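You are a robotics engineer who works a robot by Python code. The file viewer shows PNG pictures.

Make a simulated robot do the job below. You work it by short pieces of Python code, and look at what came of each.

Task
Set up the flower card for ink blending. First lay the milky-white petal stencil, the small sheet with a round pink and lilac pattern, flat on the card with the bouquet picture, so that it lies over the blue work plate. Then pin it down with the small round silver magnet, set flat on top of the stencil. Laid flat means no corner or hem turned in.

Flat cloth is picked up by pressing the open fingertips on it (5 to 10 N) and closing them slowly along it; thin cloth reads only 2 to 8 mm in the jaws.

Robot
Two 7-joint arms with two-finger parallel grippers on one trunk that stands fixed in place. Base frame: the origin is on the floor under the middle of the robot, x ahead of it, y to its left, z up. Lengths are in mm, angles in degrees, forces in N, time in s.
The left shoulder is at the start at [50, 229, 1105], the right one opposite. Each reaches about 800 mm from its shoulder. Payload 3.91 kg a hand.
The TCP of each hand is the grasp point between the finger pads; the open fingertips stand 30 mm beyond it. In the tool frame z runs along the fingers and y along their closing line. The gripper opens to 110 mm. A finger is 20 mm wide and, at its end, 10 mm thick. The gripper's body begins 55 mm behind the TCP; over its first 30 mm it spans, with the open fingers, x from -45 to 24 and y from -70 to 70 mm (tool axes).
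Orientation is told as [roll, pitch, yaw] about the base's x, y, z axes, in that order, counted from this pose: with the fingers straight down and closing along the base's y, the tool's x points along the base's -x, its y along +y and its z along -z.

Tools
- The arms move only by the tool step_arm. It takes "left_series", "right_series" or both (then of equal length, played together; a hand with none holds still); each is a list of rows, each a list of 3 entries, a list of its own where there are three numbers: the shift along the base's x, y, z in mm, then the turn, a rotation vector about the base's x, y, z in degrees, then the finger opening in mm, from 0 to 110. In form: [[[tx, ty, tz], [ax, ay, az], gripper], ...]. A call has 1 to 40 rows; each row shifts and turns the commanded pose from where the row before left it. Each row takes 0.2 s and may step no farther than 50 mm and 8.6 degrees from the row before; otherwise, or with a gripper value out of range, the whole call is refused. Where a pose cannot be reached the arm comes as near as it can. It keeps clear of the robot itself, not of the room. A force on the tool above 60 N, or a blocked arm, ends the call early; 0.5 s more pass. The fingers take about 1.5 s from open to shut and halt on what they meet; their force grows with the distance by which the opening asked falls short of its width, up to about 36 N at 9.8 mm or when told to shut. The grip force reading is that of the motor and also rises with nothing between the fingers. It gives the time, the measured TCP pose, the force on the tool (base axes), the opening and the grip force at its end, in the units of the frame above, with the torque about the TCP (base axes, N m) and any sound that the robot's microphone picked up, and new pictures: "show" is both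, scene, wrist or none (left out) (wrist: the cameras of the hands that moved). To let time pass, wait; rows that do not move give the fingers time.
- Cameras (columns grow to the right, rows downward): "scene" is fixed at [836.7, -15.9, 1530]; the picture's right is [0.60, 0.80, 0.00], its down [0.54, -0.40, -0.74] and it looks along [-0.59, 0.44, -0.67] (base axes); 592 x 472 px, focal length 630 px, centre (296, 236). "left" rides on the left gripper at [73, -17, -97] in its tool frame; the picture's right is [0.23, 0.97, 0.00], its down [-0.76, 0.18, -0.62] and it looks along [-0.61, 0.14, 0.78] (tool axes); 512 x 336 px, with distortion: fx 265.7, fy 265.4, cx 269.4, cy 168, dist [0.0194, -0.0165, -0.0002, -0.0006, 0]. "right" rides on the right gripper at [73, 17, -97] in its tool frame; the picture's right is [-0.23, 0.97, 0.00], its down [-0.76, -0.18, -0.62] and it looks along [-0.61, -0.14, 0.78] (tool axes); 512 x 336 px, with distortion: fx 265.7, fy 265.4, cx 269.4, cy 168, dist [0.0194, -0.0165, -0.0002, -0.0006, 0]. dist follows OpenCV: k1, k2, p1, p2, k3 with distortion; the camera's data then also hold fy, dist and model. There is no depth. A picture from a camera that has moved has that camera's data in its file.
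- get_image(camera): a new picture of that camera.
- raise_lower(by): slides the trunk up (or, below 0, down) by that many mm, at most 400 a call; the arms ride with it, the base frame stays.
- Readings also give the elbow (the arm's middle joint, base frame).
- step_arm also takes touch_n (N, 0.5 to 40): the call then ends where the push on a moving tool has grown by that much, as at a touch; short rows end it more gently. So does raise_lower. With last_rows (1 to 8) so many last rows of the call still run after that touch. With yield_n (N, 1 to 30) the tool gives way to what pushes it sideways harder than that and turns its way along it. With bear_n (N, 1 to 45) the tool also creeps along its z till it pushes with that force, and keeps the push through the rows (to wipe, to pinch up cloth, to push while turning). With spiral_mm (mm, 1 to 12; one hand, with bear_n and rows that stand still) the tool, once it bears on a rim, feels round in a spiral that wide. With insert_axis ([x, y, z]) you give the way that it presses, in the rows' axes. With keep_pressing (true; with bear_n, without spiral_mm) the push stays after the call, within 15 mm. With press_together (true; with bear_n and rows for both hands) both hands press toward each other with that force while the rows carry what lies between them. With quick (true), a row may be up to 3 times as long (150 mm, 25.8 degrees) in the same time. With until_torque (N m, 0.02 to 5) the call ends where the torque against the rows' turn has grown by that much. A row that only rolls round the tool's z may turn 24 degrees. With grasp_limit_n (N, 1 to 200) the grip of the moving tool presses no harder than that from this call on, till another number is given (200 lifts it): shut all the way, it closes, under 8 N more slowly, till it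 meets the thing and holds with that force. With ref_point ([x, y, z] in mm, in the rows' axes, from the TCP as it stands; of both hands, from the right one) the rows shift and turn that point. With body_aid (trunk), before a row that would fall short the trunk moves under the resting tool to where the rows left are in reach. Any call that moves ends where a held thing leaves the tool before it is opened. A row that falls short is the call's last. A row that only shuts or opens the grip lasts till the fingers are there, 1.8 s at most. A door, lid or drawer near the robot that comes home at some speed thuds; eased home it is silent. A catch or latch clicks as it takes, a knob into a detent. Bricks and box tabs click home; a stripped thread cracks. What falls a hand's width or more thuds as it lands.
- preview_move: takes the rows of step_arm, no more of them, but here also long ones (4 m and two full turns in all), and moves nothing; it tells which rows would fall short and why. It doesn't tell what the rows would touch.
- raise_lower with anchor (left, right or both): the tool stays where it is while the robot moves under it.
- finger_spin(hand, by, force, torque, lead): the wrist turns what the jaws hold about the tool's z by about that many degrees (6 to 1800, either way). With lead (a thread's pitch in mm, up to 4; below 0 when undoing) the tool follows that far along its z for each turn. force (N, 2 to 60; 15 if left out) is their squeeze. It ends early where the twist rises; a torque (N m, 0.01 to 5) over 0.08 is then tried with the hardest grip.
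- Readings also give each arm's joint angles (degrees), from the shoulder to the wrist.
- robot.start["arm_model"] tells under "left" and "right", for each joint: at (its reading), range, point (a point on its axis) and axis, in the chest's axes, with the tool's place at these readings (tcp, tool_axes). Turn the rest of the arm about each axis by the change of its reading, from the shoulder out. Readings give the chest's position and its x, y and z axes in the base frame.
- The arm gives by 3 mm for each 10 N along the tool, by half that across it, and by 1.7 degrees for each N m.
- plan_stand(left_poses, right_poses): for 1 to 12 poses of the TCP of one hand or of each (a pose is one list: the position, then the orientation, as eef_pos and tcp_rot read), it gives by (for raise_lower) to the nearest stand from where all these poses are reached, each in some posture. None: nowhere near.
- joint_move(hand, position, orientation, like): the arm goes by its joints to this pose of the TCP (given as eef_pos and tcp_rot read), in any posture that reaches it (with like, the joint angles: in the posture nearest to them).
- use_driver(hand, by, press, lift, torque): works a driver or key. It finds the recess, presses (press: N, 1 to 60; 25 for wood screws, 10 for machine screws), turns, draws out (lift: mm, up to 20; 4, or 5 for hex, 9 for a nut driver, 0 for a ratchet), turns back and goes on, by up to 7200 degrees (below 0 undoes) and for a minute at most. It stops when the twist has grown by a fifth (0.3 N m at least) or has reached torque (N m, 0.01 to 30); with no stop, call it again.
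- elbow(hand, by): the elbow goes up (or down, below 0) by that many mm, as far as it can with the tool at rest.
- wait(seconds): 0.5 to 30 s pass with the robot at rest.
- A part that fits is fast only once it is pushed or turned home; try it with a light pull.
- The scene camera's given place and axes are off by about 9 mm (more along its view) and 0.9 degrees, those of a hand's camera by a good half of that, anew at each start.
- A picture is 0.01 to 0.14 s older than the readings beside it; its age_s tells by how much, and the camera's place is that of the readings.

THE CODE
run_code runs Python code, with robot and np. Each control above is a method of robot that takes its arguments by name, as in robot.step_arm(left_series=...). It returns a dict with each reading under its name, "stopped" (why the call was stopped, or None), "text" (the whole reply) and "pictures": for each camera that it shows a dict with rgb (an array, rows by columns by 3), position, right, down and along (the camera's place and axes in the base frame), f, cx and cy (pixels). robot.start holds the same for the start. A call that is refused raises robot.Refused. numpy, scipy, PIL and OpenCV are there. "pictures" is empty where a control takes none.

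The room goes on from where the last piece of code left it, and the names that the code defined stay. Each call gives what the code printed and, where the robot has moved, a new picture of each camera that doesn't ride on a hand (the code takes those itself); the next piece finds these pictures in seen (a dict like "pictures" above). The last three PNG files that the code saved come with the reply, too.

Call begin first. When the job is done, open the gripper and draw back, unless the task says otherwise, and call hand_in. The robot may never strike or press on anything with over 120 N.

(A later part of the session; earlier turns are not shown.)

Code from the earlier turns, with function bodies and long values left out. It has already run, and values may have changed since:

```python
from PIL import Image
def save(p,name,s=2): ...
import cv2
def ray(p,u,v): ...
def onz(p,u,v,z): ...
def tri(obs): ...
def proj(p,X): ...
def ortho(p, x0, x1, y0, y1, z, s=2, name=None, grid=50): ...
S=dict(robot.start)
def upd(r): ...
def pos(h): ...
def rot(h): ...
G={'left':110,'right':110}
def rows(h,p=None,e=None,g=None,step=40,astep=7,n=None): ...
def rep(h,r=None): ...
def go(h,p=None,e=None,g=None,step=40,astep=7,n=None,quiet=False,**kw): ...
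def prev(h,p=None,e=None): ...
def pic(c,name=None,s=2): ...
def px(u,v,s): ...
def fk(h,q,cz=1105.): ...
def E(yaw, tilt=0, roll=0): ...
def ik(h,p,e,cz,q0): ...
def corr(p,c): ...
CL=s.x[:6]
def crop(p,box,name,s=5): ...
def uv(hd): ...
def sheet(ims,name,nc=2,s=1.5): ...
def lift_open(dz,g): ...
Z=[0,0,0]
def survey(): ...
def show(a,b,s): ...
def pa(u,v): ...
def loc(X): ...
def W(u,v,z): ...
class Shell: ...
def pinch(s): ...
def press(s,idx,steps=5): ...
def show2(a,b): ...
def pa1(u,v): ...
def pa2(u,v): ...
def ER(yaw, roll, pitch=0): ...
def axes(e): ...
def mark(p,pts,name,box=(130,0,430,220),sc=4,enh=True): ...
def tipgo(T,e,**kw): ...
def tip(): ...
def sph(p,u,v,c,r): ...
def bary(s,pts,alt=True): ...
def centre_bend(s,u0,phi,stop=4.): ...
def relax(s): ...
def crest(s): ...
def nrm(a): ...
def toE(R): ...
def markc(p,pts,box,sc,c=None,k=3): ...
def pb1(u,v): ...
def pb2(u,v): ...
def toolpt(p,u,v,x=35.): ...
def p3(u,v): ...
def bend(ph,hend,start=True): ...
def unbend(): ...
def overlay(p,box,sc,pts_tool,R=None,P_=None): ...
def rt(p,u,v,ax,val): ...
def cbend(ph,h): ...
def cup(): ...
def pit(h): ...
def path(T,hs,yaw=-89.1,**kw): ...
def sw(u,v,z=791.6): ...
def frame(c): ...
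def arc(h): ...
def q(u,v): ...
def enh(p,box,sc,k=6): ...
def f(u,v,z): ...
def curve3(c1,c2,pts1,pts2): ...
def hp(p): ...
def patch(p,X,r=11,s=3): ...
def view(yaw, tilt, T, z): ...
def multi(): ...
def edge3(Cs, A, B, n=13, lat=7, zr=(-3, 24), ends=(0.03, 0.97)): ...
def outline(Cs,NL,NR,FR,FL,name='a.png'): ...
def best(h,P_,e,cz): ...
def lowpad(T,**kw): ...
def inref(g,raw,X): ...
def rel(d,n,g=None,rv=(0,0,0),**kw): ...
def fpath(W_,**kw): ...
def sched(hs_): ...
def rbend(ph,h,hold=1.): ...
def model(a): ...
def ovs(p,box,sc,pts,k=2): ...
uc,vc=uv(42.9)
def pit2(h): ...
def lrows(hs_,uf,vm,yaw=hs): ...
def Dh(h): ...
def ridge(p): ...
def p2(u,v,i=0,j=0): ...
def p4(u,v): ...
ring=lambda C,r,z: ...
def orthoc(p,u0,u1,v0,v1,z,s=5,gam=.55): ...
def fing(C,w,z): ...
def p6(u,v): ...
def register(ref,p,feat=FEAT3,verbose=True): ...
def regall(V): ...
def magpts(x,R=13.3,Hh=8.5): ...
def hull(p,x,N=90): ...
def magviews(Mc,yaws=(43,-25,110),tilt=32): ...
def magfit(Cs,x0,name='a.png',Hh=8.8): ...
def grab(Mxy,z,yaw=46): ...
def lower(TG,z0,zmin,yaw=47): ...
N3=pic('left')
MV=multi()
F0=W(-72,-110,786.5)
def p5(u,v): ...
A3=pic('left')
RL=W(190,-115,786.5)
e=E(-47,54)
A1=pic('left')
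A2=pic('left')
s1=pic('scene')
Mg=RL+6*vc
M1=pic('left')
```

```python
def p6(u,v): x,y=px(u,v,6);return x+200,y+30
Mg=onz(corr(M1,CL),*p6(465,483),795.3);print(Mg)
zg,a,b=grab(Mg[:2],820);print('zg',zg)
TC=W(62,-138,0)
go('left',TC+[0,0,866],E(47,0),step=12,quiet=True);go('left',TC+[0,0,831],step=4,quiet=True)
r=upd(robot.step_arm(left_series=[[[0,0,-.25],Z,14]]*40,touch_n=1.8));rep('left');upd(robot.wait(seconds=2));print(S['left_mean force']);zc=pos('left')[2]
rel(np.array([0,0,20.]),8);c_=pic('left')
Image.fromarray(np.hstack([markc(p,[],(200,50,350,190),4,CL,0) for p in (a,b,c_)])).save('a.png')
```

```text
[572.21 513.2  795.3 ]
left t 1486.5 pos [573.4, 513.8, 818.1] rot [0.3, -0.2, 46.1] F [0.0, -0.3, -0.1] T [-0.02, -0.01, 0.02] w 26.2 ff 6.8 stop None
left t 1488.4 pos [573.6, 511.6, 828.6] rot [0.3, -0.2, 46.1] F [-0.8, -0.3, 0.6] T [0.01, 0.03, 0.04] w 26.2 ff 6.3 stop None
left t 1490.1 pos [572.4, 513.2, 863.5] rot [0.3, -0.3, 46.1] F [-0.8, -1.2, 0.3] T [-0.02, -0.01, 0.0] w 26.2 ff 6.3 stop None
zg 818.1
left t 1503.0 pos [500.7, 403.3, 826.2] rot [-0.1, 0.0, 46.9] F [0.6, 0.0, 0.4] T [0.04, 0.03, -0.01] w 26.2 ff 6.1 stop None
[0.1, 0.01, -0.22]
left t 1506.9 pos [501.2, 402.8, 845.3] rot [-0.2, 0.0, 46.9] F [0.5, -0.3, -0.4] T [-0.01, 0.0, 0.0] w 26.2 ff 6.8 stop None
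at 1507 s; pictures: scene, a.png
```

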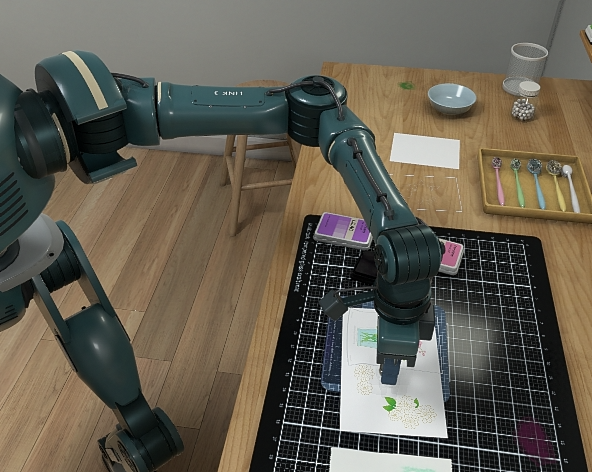

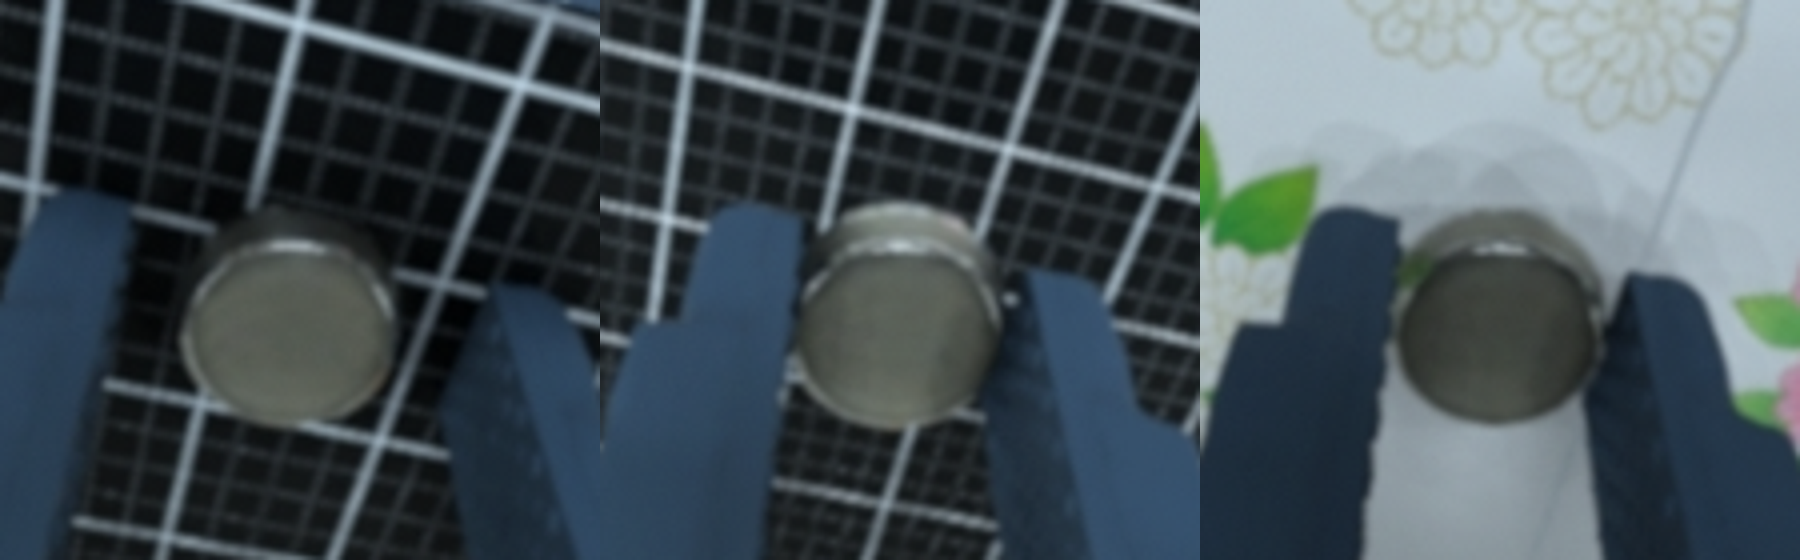

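```python
go('left',TC+[0,0,829],step=2);upd(robot.wait(seconds=1));print(pos('left'))
r=upd(robot.step_arm(left_series=[[[0,0,-.25],Z,14]]*40,touch_n=1.6));rep('left');upd(robot.wait(seconds=2));print(S['left_mean force'],pos('left'));zc=pos('left')[2];d_=pic('left')
rel(np.array([0,0,20.]),8);c_=pic('left')
Image.fromarray(np.hstack([markc(p,[],(200,50,350,190),4,CL,0) for p in (d_,c_)])).save('a.png')
```

```text
left t 1509.0 pos [499.6, 404.2, 827.8] rot [-0.1, 0.0, 46.9] F [0.3, -0.5, -0.9] T [0.02, 0.03, -0.01] w 26.2 ff 6.8 stop None
[499.5 404.3 828. ]
left t 1517.1 pos [499.2, 404.5, 821.7] rot [-0.1, 0.0, 46.9] F [-0.2, -0.2, 1.3] T [0.02, 0.01, -0.02] w 26.2 ff 6.6 stop stopped in row 33 (left hand): the force on the tool changed by as much as was asked; the commanded pose now lies on the row's line, as far along as the tool got
[0.15, -0.02, 0.61] [499.2 404.5 821.7]
left t 1520.9 pos [500.1, 403.9, 843.3] rot [-0.1, 0.0, 46.9] F [0.3, -0.3, -0.6] T [-0.03, 0.01, 0.01] w 26.2 ff 6.7 stop None
at 1521 s; pictures: scene, a.png
```

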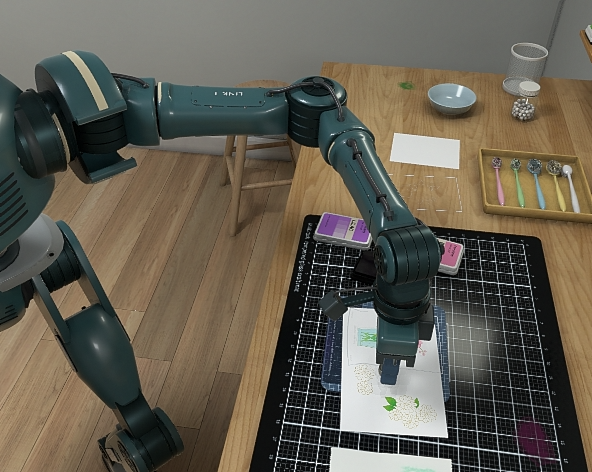

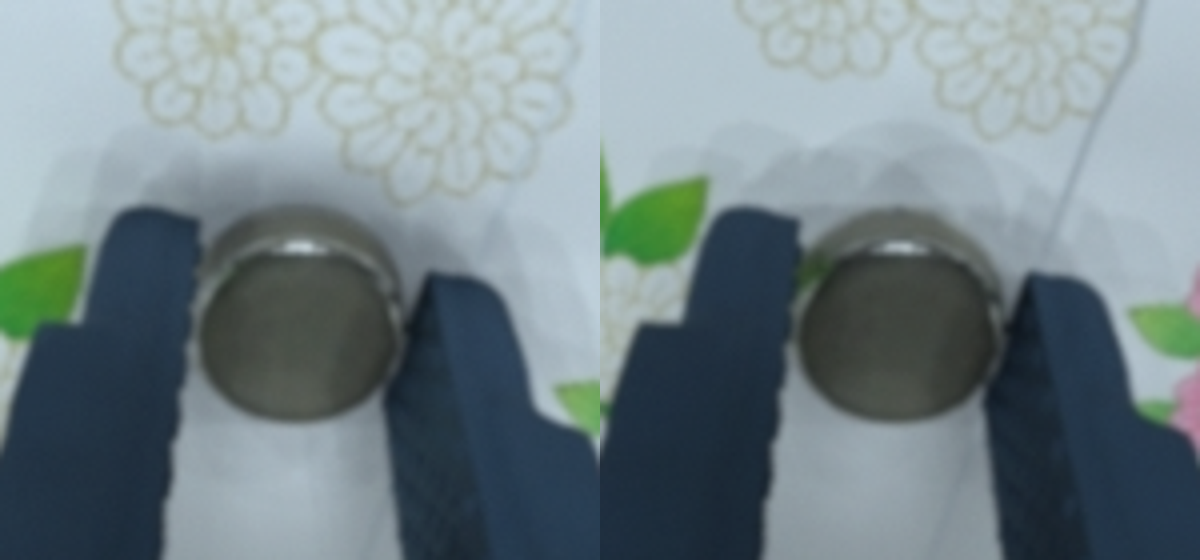

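```python
TG=W(63,-37.5,0)
go('left',TG+[0,0,846],E(47,0),step=10);go('left',TG+[0,0,833],step=2,touch_n=1.8)
upd(robot.wait(seconds=5));print(pos('left'),S['left_mean force'])
go('left',TG+[0,0,828],step=.5,touch_n=1.6,quiet=True)
for i in range(5):
    upd(robot.wait(seconds=4));print(loc(pos('left')).round(1),pos('left')[2],S['left_mean force'])
    if pos('left')[2]<826.6: break
    upd(robot.step_arm(left_series=[[[0,0,-.25],Z,14]]*3,touch_n=1.6))
N6=pic('left')
g6=register(corr(N3,CL),corr(N6,CL),[(28,-52,791.6),(42,-66,791.6),(62,-88,791.6),(85,-84,791.6),(45,-45,791.6),(30,-75,791.6),(20,6,790.5),(45,10,790.5),(75,12,790.5)])
print('camera higher than at the last release by',(np.array(g6['position'])-np.array(corr(N3,CL)['position'])).round(2))
Image.fromarray(np.hstack([np.array(enh(p,(170,0,390,200),4,4)) for p in (N3,N6)])).save('a.png')
```

```text
left t 1523.4 pos [431.9, 479.6, 845.3] rot [-0.2, 0.1, 46.9] F [1.4, -0.2, 1.0] T [-0.02, 0.03, 0.0] w 26.2 ff 6.6 stop None
left t 1525.1 pos [435.4, 476.2, 831.8] rot [-0.1, 0.0, 46.9] F [0.0, 0.1, -0.1] T [-0.04, 0.01, 0.02] w 26.2 ff 6.4 stop None
[435.1 476.2 832. ] [0.01, 0.0, -0.18]
[ 61.8 -36.3  37.5] 829.1 [0.15, -0.13, -0.1]
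[ 61.8 -36.3  37.5] 829.1 [0.12, 0.08, 0.02]
[ 62.3 -37.7  36.2] 827.8 [-0.02, -0.03, -0.1]
[ 62.  -37.   35.6] 827.2 [-0.09, -0.21, -0.2]
[ 62.  -37.8  35.8] 827.4 [-0.08, 0.1, -0.07]
reg 8 [ 0.62  0.23 -1.26  0.56  0.04 -0.17] 0.29 0.93
camera higher than at the last release by [-0.96 -1.12  2.41]
at 1557 s; pictures: scene, a.png
```

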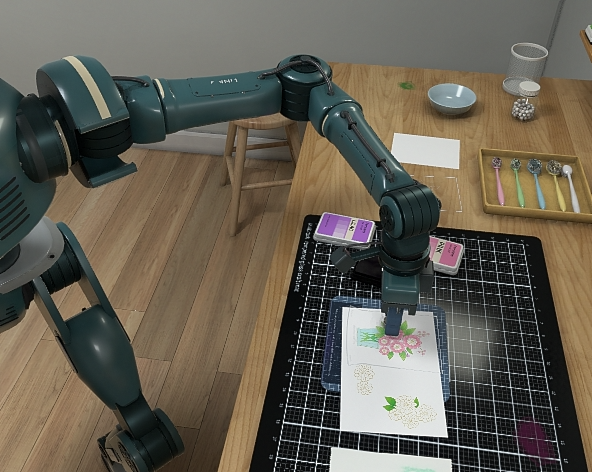

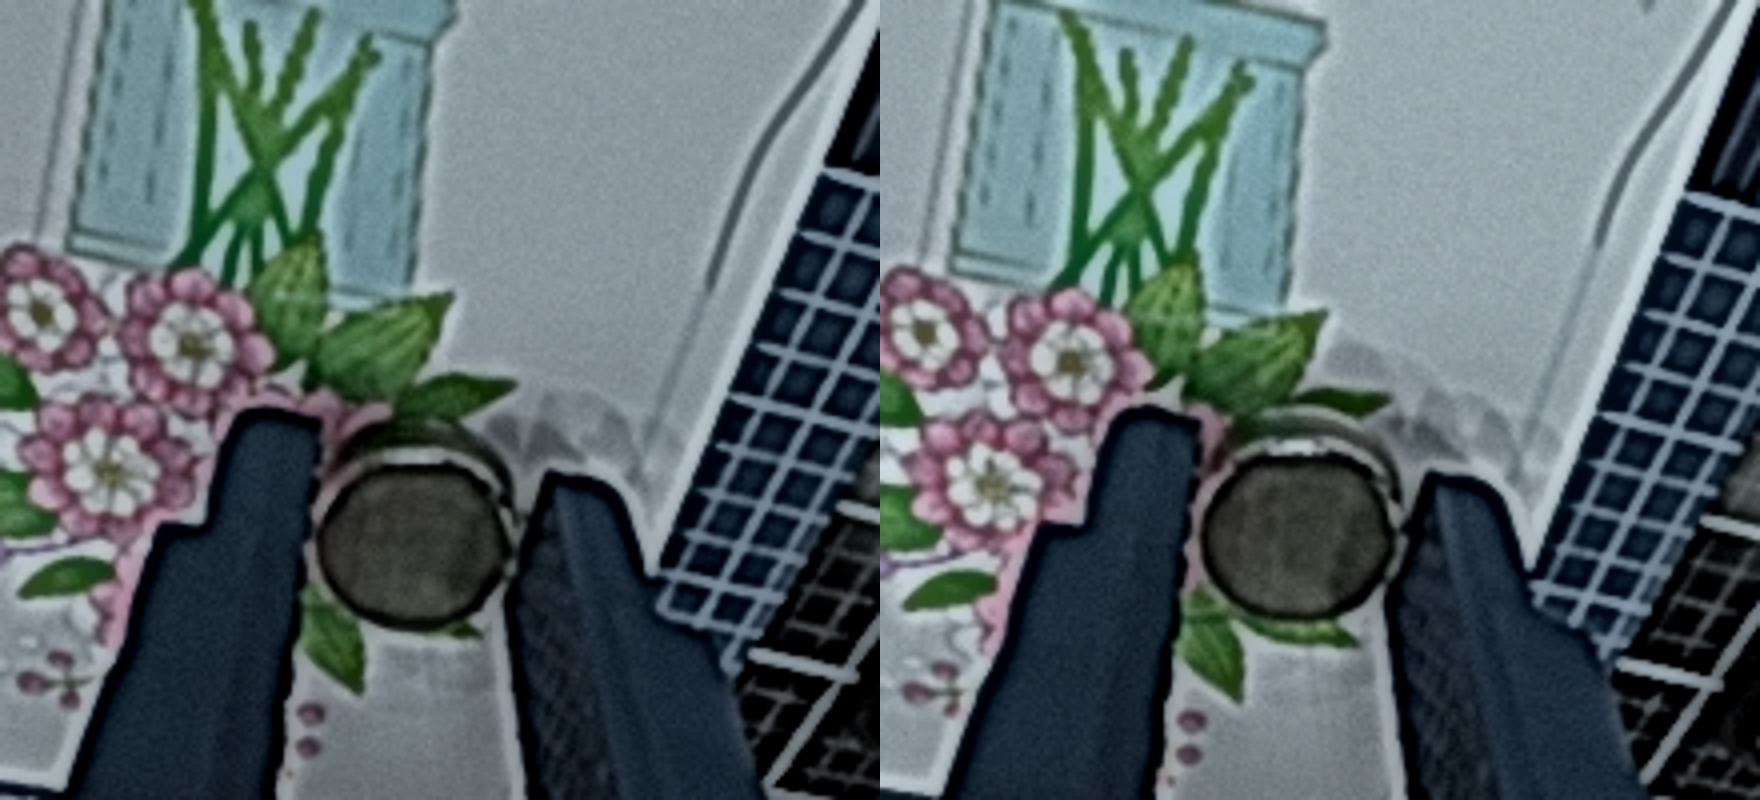

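```python
ims=[pic('left')]
r=upd(robot.step_arm(left_series=[[Z,Z,w] for w in (20,25,29,32,32,32)]));G['left']=32;rep('left');ims.append(pic('left'))
for t in (.5,2,4):
    r=upd(robot.wait(seconds=t));ims.append(pic('left'));print(S['left_mean force'],S['left_width'])
sheet([markc(p,[],(215,70,335,180),5,CL,1) for p in ims],'a.png',3,1)
```

```text
left t 1558.1 pos [431.7, 477.1, 826.2] rot [-0.1, 0.0, 46.9] F [0.3, -1.2, 0.8] T [-0.04, 0.01, -0.03] w 31.8 ff 0.1 stop None
[0.01, 0.26, 0.3] 31.8
[-0.12, 0.07, 0.03] 31.8
[-0.03, 0.06, -0.09] 31.8
at 1565 s; pictures: scene, a.png
```

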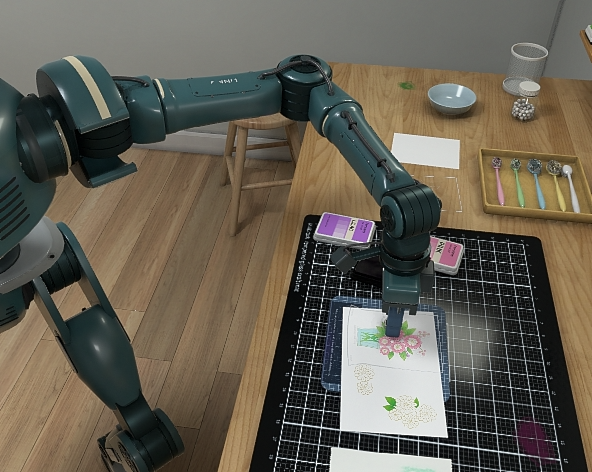

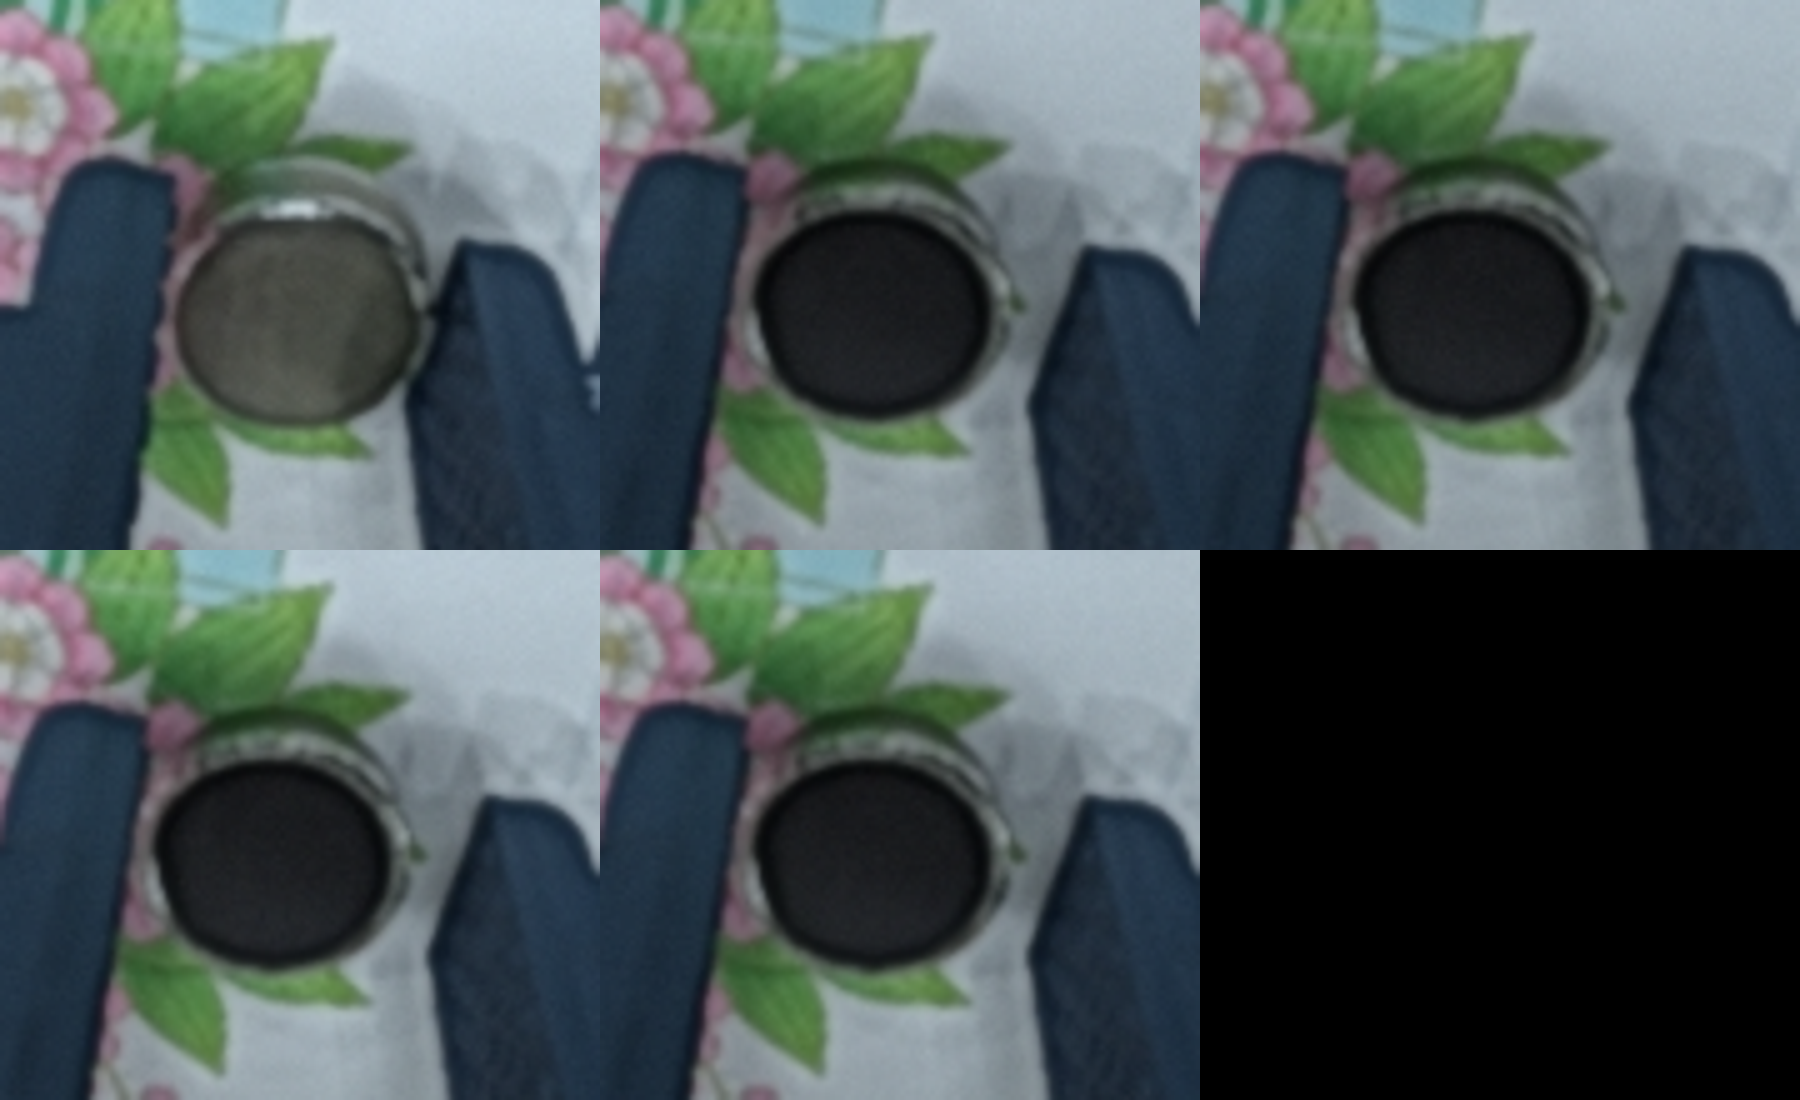

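```python
r=upd(robot.step_arm(left_series=[[Z,Z,w] for w in (36,40,42,42)]));G['left']=42
rel(np.array([0,0,14.]),10);rel(np.array([0,0,35.]),7)
go('left',W(75,-235,872),E(47,0),g=0,step=14);upd(robot.wait(seconds=2));K=pic('left');s1=pic('scene')
Image.fromarray(orthoc(corr(K,CL),-10,160,-290,-130,791.6,5,1.)).save('a.png')
```

```text
left t 1568.3 pos [432.0, 476.4, 839.6] rot [-0.2, 0.0, 46.9] F [-0.1, 0.0, 0.2] T [-0.01, -0.02, -0.05] w 42.8 ff 0.0 stop None
left t 1570.5 pos [433.0, 476.5, 874.3] rot [-0.3, 0.0, 46.9] F [-0.1, -0.6, 0.1] T [-0.02, 0.0, 0.0] w 46.1 ff 0.1 stop None
left t 1574.0 pos [574.9, 342.4, 871.6] rot [0.1, 0.2, 47.0] F [0.5, 0.7, -0.9] T [-0.02, 0.01, -0.03] w 0.0 ff 28.5 stop None
at 1576 s; pictures: scene, a.png
```

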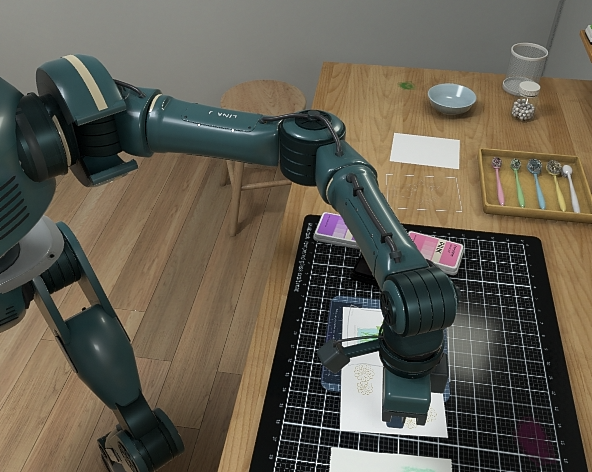

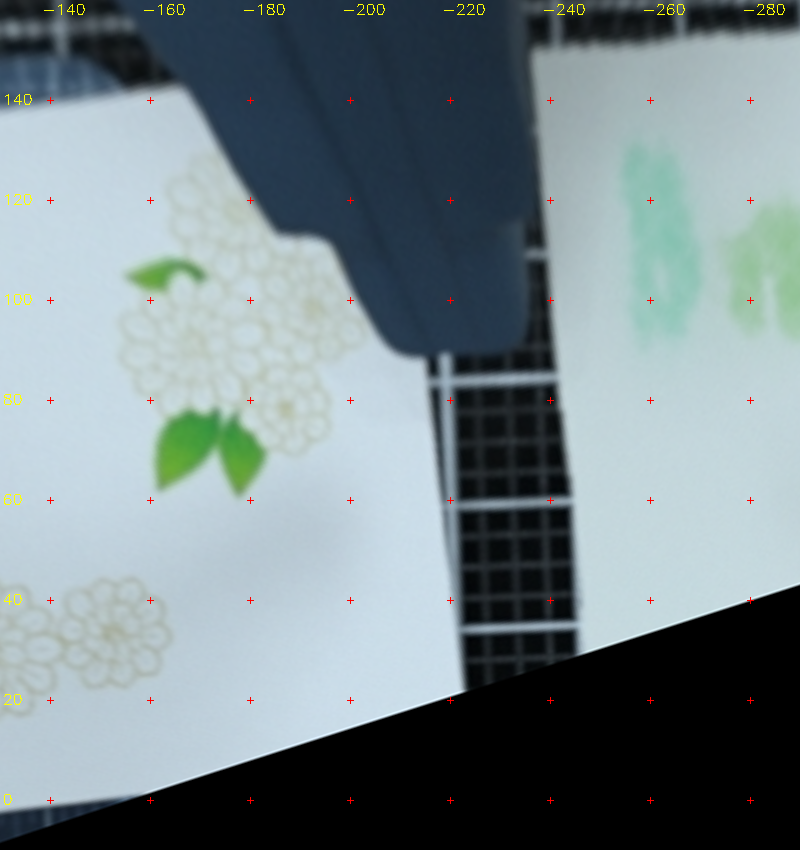

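```python
u5,v5=uv(49.5)
go('left',W(84,-230.5,832),E(49.5,0),step=5);go('left',W(84,-230.5,819.5),step=1,touch_n=1.8)
upd(robot.wait(seconds=4));print(loc(tip()),S['left_mean force']);ims=[pic('left')];sa=pic('scene')
for i in range(4):
    upd(robot.step_arm(left_series=[[list(map(float,.4*v5)),Z,0]]*(9 if i==0 else 4),touch_n=2.5));st=S['stopped']
    upd(robot.wait(seconds=3));F_=np.array(S['left_mean force']);print(loc(tip()).round(1),'along',round(F_@v5,2),F_,st);ims.append(pic('left'))
    if st or abs(F_@v5)>1.5: break
sb=pic('scene')
sheet([markc(p,[],(215,20,365,150),4,CL,1) for p in ims],'a.png',3,1)
```

```text
left t 1578.4 pos [581.0, 348.0, 832.9] rot [0.0, 0.0, 49.7] F [0.0, 0.3, 0.6] T [0.0, 0.0, -0.01] w 0.0 ff 27.4 stop None
left t 1581.6 pos [578.4, 353.7, 818.9] rot [0.0, 0.0, 49.7] F [0.4, 0.8, -0.2] T [0.02, -0.02, -0.02] w 0.0 ff 28.2 stop None
[  85.24 -227.05   -2.6 ] [0.02, -0.01, 0.09]
[  84.3 -225.2   -3.4] along -0.14 [ 0.06 -0.14  0.05] None
[  84.  -221.1   -3. ] along 0.11 [-0.05  0.11 -0.07] None
[  83.8 -220.9   -3.8] along -0.01 [-0.01 -0.03 -0.06] None
[  84.8 -219.3   -3.3] along 0.11 [-0.08  0.08  0.08] None
at 1603 s; pictures: scene, a.png
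```

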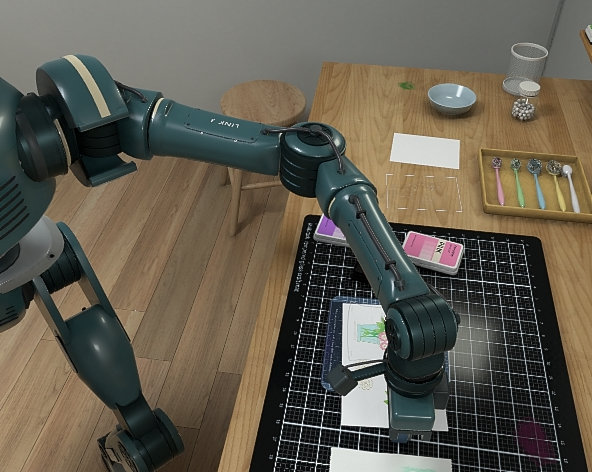

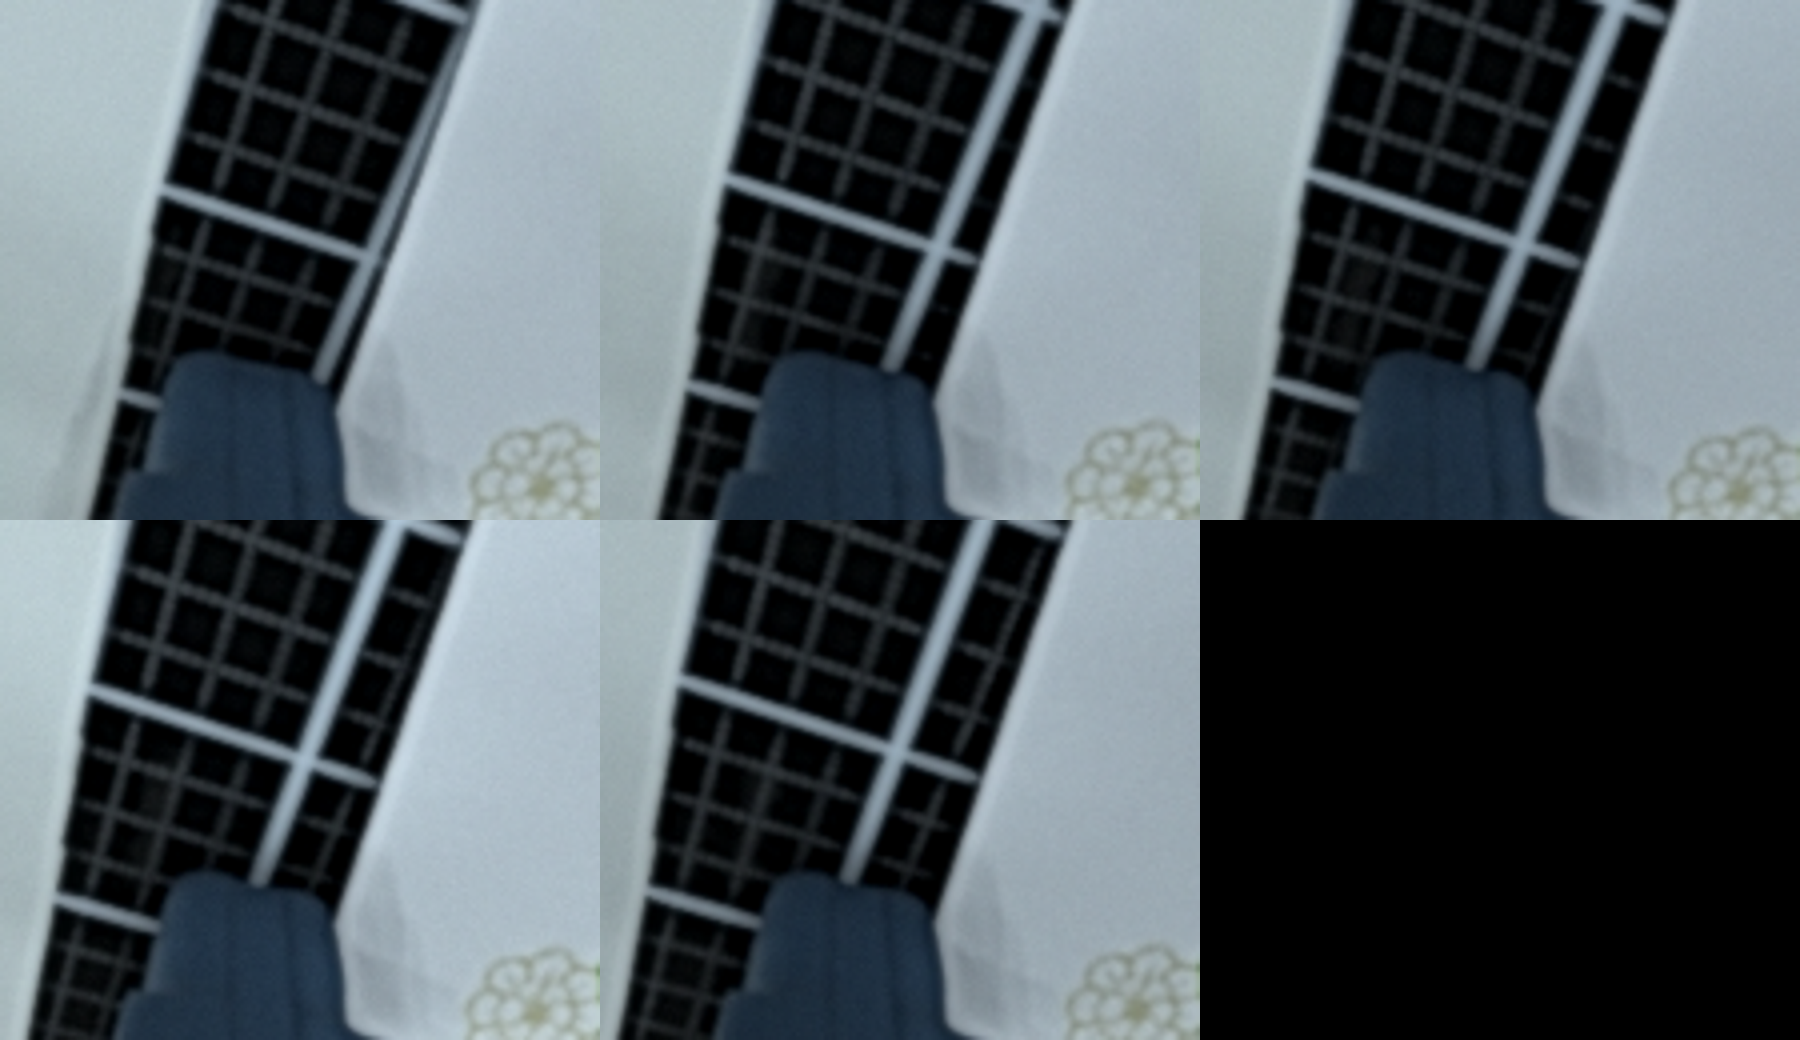

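```python
rel(-3*v5,4);rel(np.array([0,0,50.]),8)
go('left',W(-10,-64,885),E(43,10),g=110,step=14,astep=6,quiet=True);upd(robot.wait(seconds=1))
go('left',W(20,-64,878),E(43,0),step=10,quiet=True);upd(robot.wait(seconds=1));K=pic('left')
go('left',W(-40,-64,900),E(43,10),step=10,quiet=True);s2=pic('scene')
Image.fromarray(np.hstack([np.array(enh(p,(130,0,430,230),3,5)) for p in (MV[0],K)])).save('a.png')
Image.fromarray(np.array(enh(s2,(310,280,470,450),6,2))).save('b.png')
```

```text
left t 1603.8 pos [574.8, 358.1, 819.1] rot [0.1, -0.1, 49.9] F [0.1, 0.1, -0.1] T [-0.04, 0.03, 0.0] w 0.0 ff 28.0 stop None
left t 1606.0 pos [576.6, 356.0, 869.7] rot [0.0, -0.1, 49.9] F [1.3, 1.0, 0.6] T [0.02, 0.04, -0.04] w 0.0 ff 28.2 stop None
at 1614 s; pictures: scene, a.png, b.png
```

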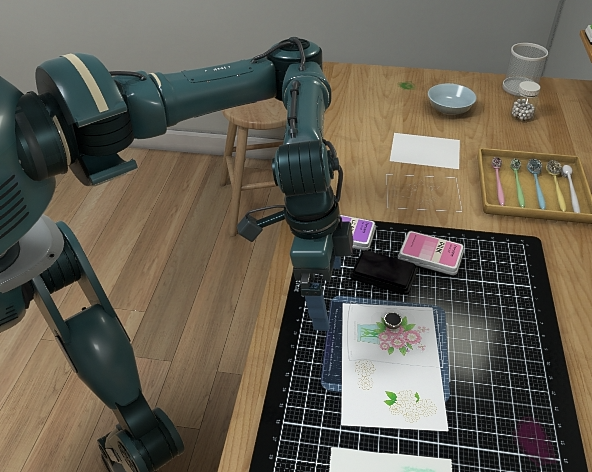

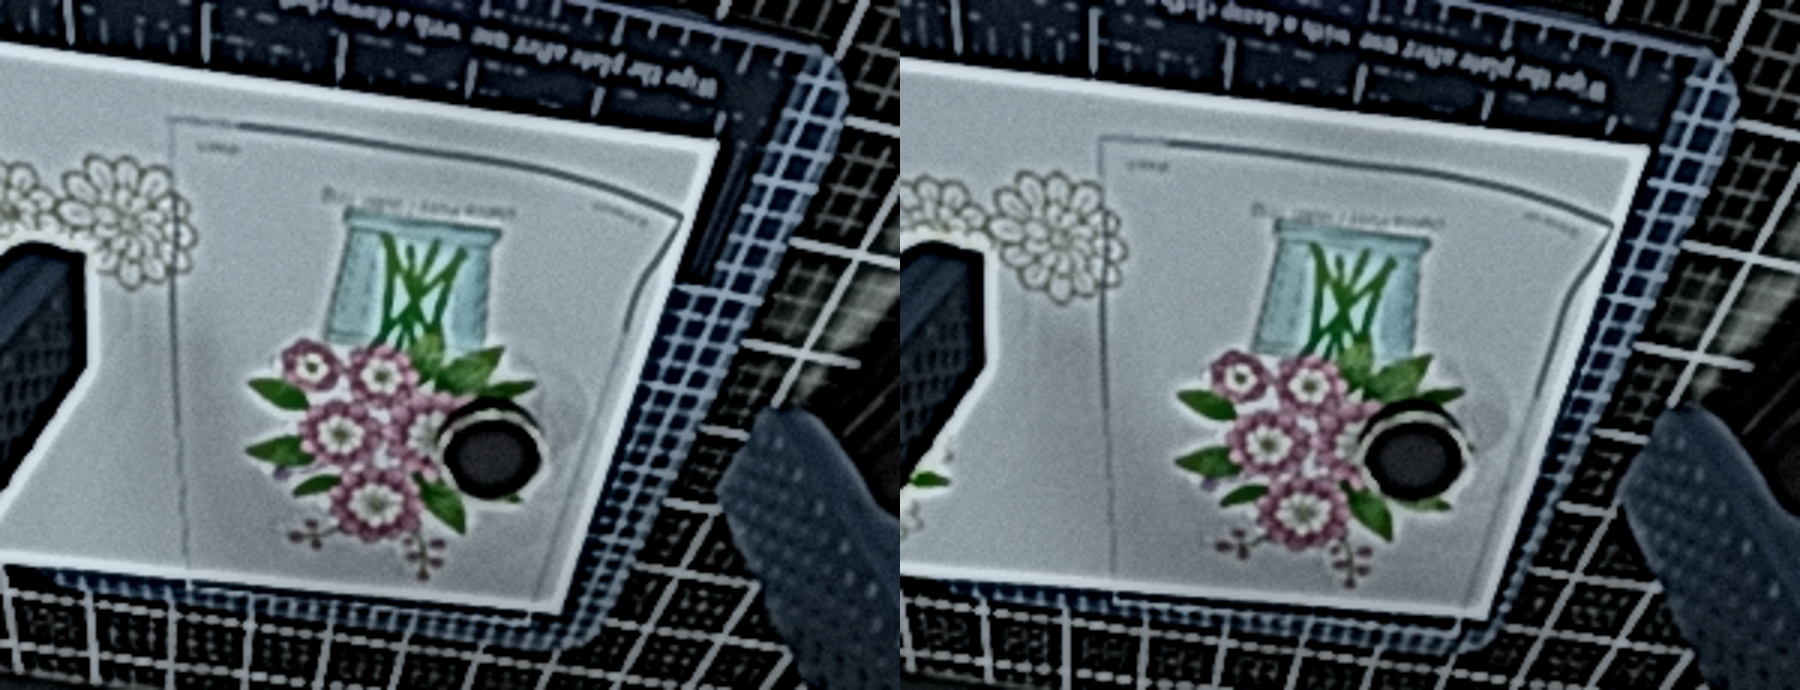

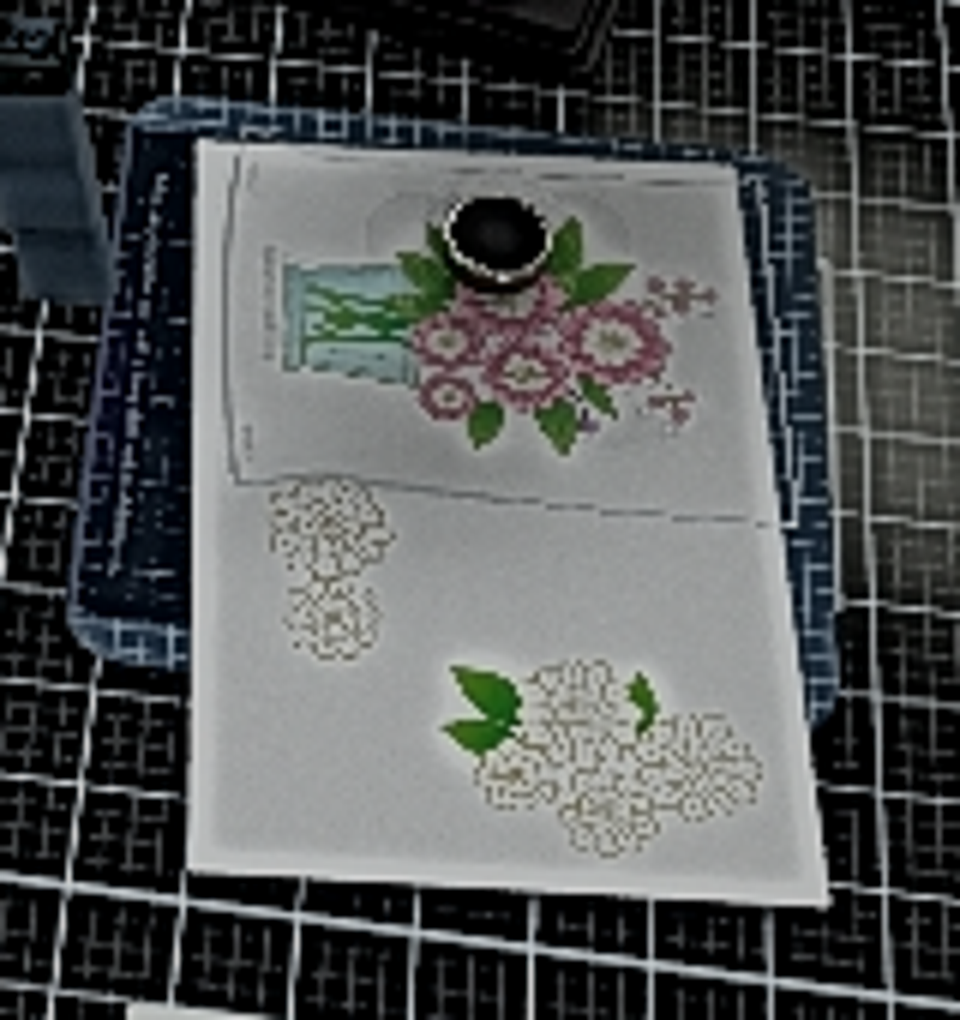

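```python
def findblack(Mc,z=802.2):
    p=pic('left');c=corr(p,CL);g=p['rgb'].astype(float).mean(2);u0,v0=proj(c,Mc*[1,1,0]+[0,0,z])[0].round().astype(int)
    m=(cv2.GaussianBlur(g,(0,0),1)<52).astype(np.uint8);n_,lab=cv2.connectedComponents(cv2.morphologyEx(m,cv2.MORPH_OPEN,np.ones((9,9),np.uint8)));yy,xx=np.where(lab==lab[v0,u0])
    Mt=onz(c,xx.mean(),yy.mean(),z);print(len(xx),loc(Mt));assert 600<len(xx)<2200;return Mt
def p3(u,v): x,y=px(u-900,v,3);return x+130,y
Mc=onz(corr(K,CL),*p3(1414,457),802.2);print(loc(Mc))
go('left',Mc*[1,1,0]+[0,0,865],E(47,0),g=42,step=12,astep=5,quiet=True);upd(robot.wait(seconds=2))
go('left',Mc*[1,1,0]+[0,0,840],step=4,quiet=True);upd(robot.wait(seconds=.6));Mc=findblack(Mc)
go('left',Mc*[1,1,0]+[0,0,826],step=.8,touch_n=1.6)
r=upd(robot.step_arm(left_series=[[Z,Z,w] for w in (38,34,31,28,25,22,18,14,14,14,14)],grasp_limit_n=8));G['left']=14;rep('left')
rel(np.array([0,0,4.]),8);upd(robot.wait(seconds=1));ims=[pic('left')];ts=[S['t']]
r=upd(robot.step_arm(left_series=[[[0,0,.01],Z,32]]));G['left']=32;print(S['t'],S['left_width'])
for i in range(7):
    r=robot.get_image(camera='left');ims.append(r['pictures']['left']);ts.append(r.get('t'))
upd(robot.wait(seconds=2));ims.append(pic('left'));print(ts)
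sheet([markc(p,[],(215,70,335,180),4,CL,1) for p in ims],'a.png',3,1)
```

```text
[ 60.57 -29.3   10.6 ]
1231 [ 61.6  -30.23  10.6 ]
left t 1626.0 pos [426.1, 484.8, 825.9] rot [-0.3, 0.0, 47.0] F [-0.6, 1.2, 0.0] T [-0.01, -0.01, 0.0] w 42.8 ff 0.1 stop None
left t 1628.5 pos [426.2, 484.6, 825.8] rot [-0.3, 0.0, 47.0] F [-0.6, -0.1, 0.2] T [0.01, -0.02, 0.01] w 26.3 ff 5.4 stop None
left t 1630.4 pos [426.8, 484.3, 830.0] rot [-0.3, 0.0, 47.0] F [-0.2, 0.0, -0.3] T [0.02, 0.05, 0.02] w 26.3 ff 5.3 stop None
1632.0 32.3
[1631.5, None, None, None, None, None, None, None]
at 1634 s; pictures: scene, a.png
```

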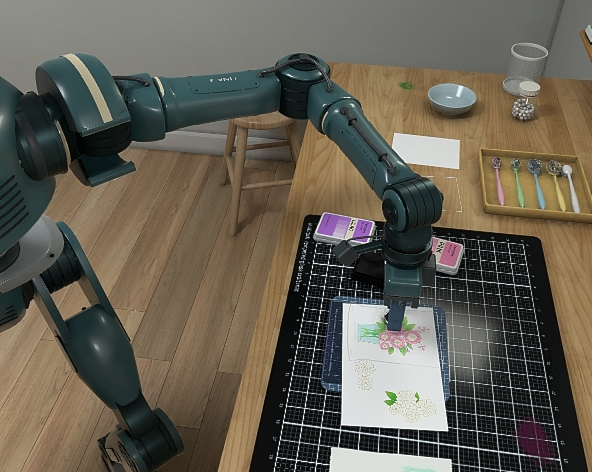

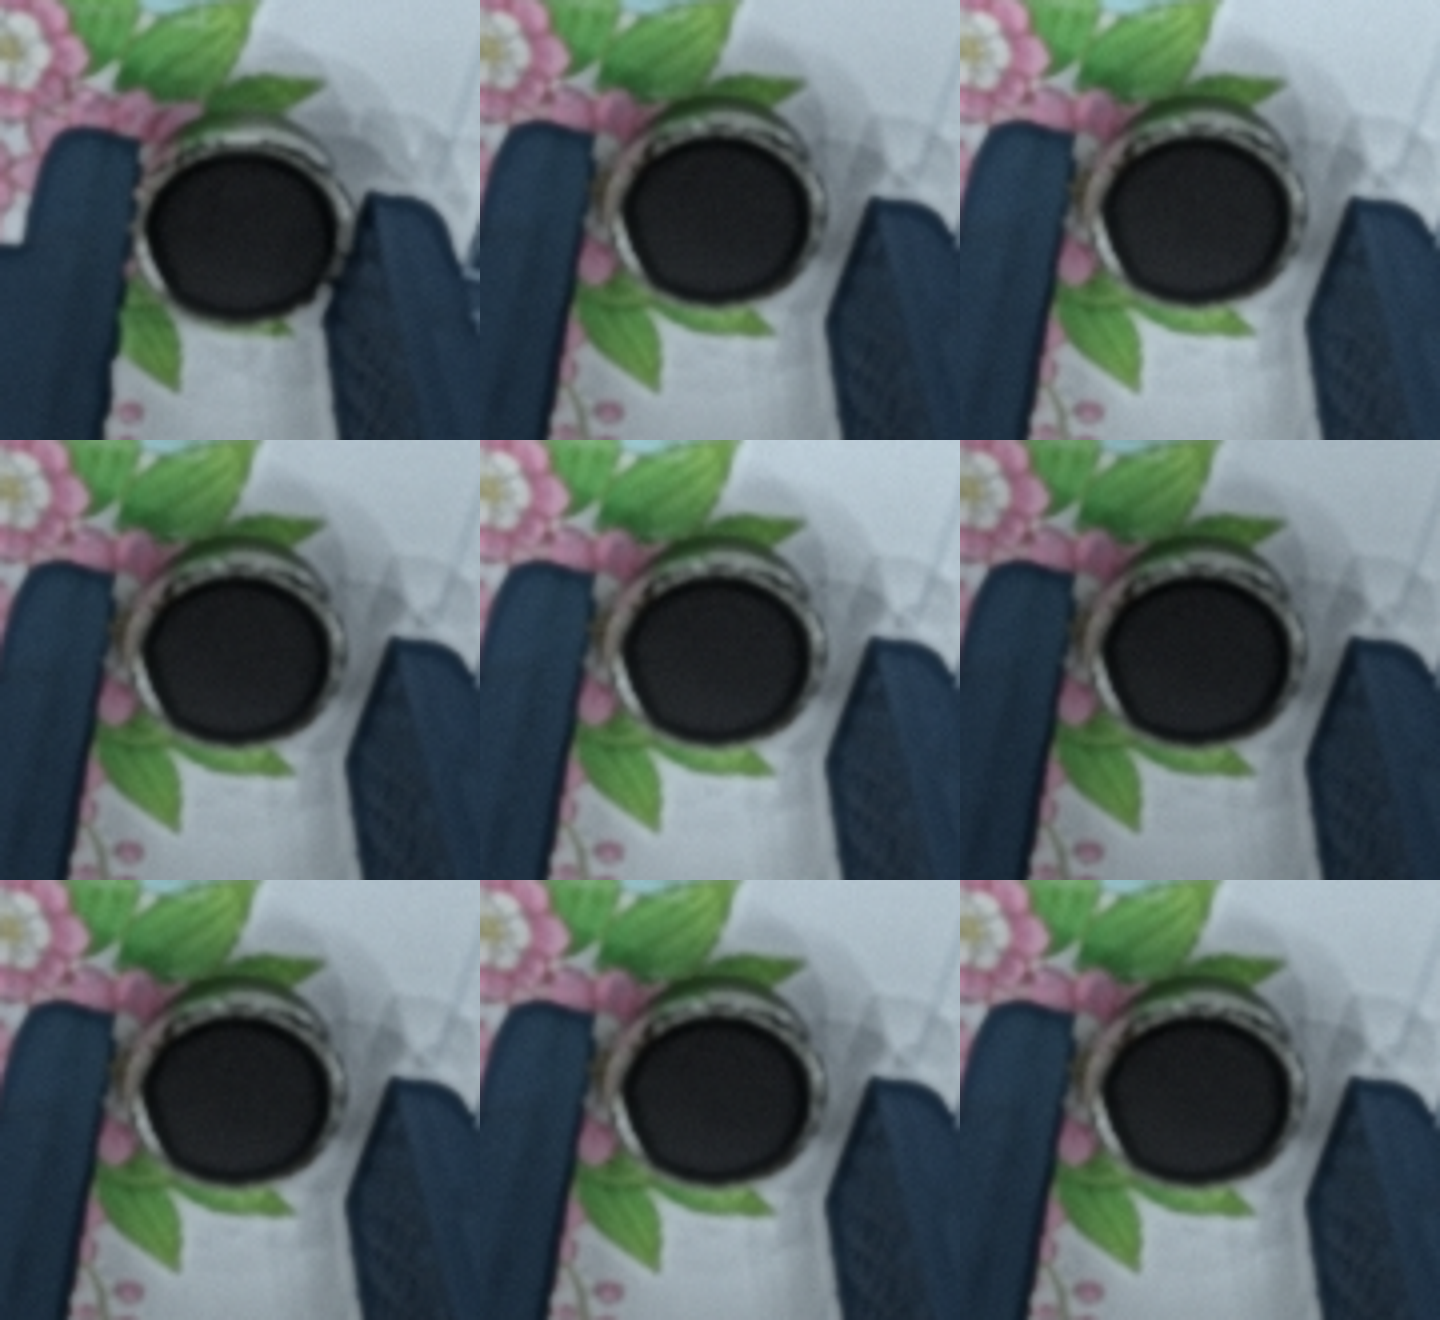

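```python
def shut(lim=10,ws=(38,34,31,28,25,22,18,14,14,14,14)):
    upd(robot.step_arm(left_series=[[Z,Z,w] for w in ws if w<=G['left']+.1],grasp_limit_n=lim));G['left']=ws[-1]
    assert 24.5<S['left_width']<28,S['left_width']
def qrel(d,n,**kw): return upd(robot.step_arm(left_series=[[list(map(float,np.array(d)/n)),Z,G['left']]]*n,**kw))
def park_and_lean():
    go('left',F0*[1,1,0]+[0,0,870],E(-47,0),step=12,astep=5,quiet=True);go('left',F0*[1,1,0]+[0,0,826],step=4,quiet=True)
    upd(robot.step_arm(left_series=[[[0,0,-.3],Z,14]]*40,touch_n=1.5));assert S['stopped']
    upd(robot.step_arm(left_series=[[Z,Z,w] for w in (22,27,32,38,42,42)]));G['left']=42;Mp=tip();N4=pic('left')
    Cd=Mp+np.array([.1,1.8,0]);Cd[2]=791.1
    qrel([0,0,12.],6);qrel([0,0,45.],6)
    e=E(-47,-60);R=axes(e);Tp=Cd+4*R[:,2]+7.9*R[:,0]+2.0*uv(-47)[0]
    tipgo(Tp+[0,0,60],e,g=40,step=8,astep=4,quiet=True);tipgo(Tp+[0,0,18],e,step=4,touch_n=3,quiet=True)
    tipgo(Tp+[0,0,4],e,step=1.2,touch_n=2,quiet=True)
    if not S['stopped']:
        d=Tp-tip();d[2]=-8;qrel(d,28,touch_n=1.6)
    qrel([0,0,.9],3);return N4,pic('left')
ref_lean=A1 if False else None
go('left',Mc*[1,1,0]+[0,0,826],n=6,touch_n=1.6,quiet=True);shut(8);qrel([0,0,10.],8);qrel([0,0,35.],7)
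a,b=park_and_lean();print(tip())
Image.fromarray(np.hstack([markc(p,[],(200,50,350,200),4,CL,0) for p in (a,b,A3)])).save('b.png')
```

```text
[379.75 338.04 794.96]
at 1670 s; pictures: scene, b.png
```

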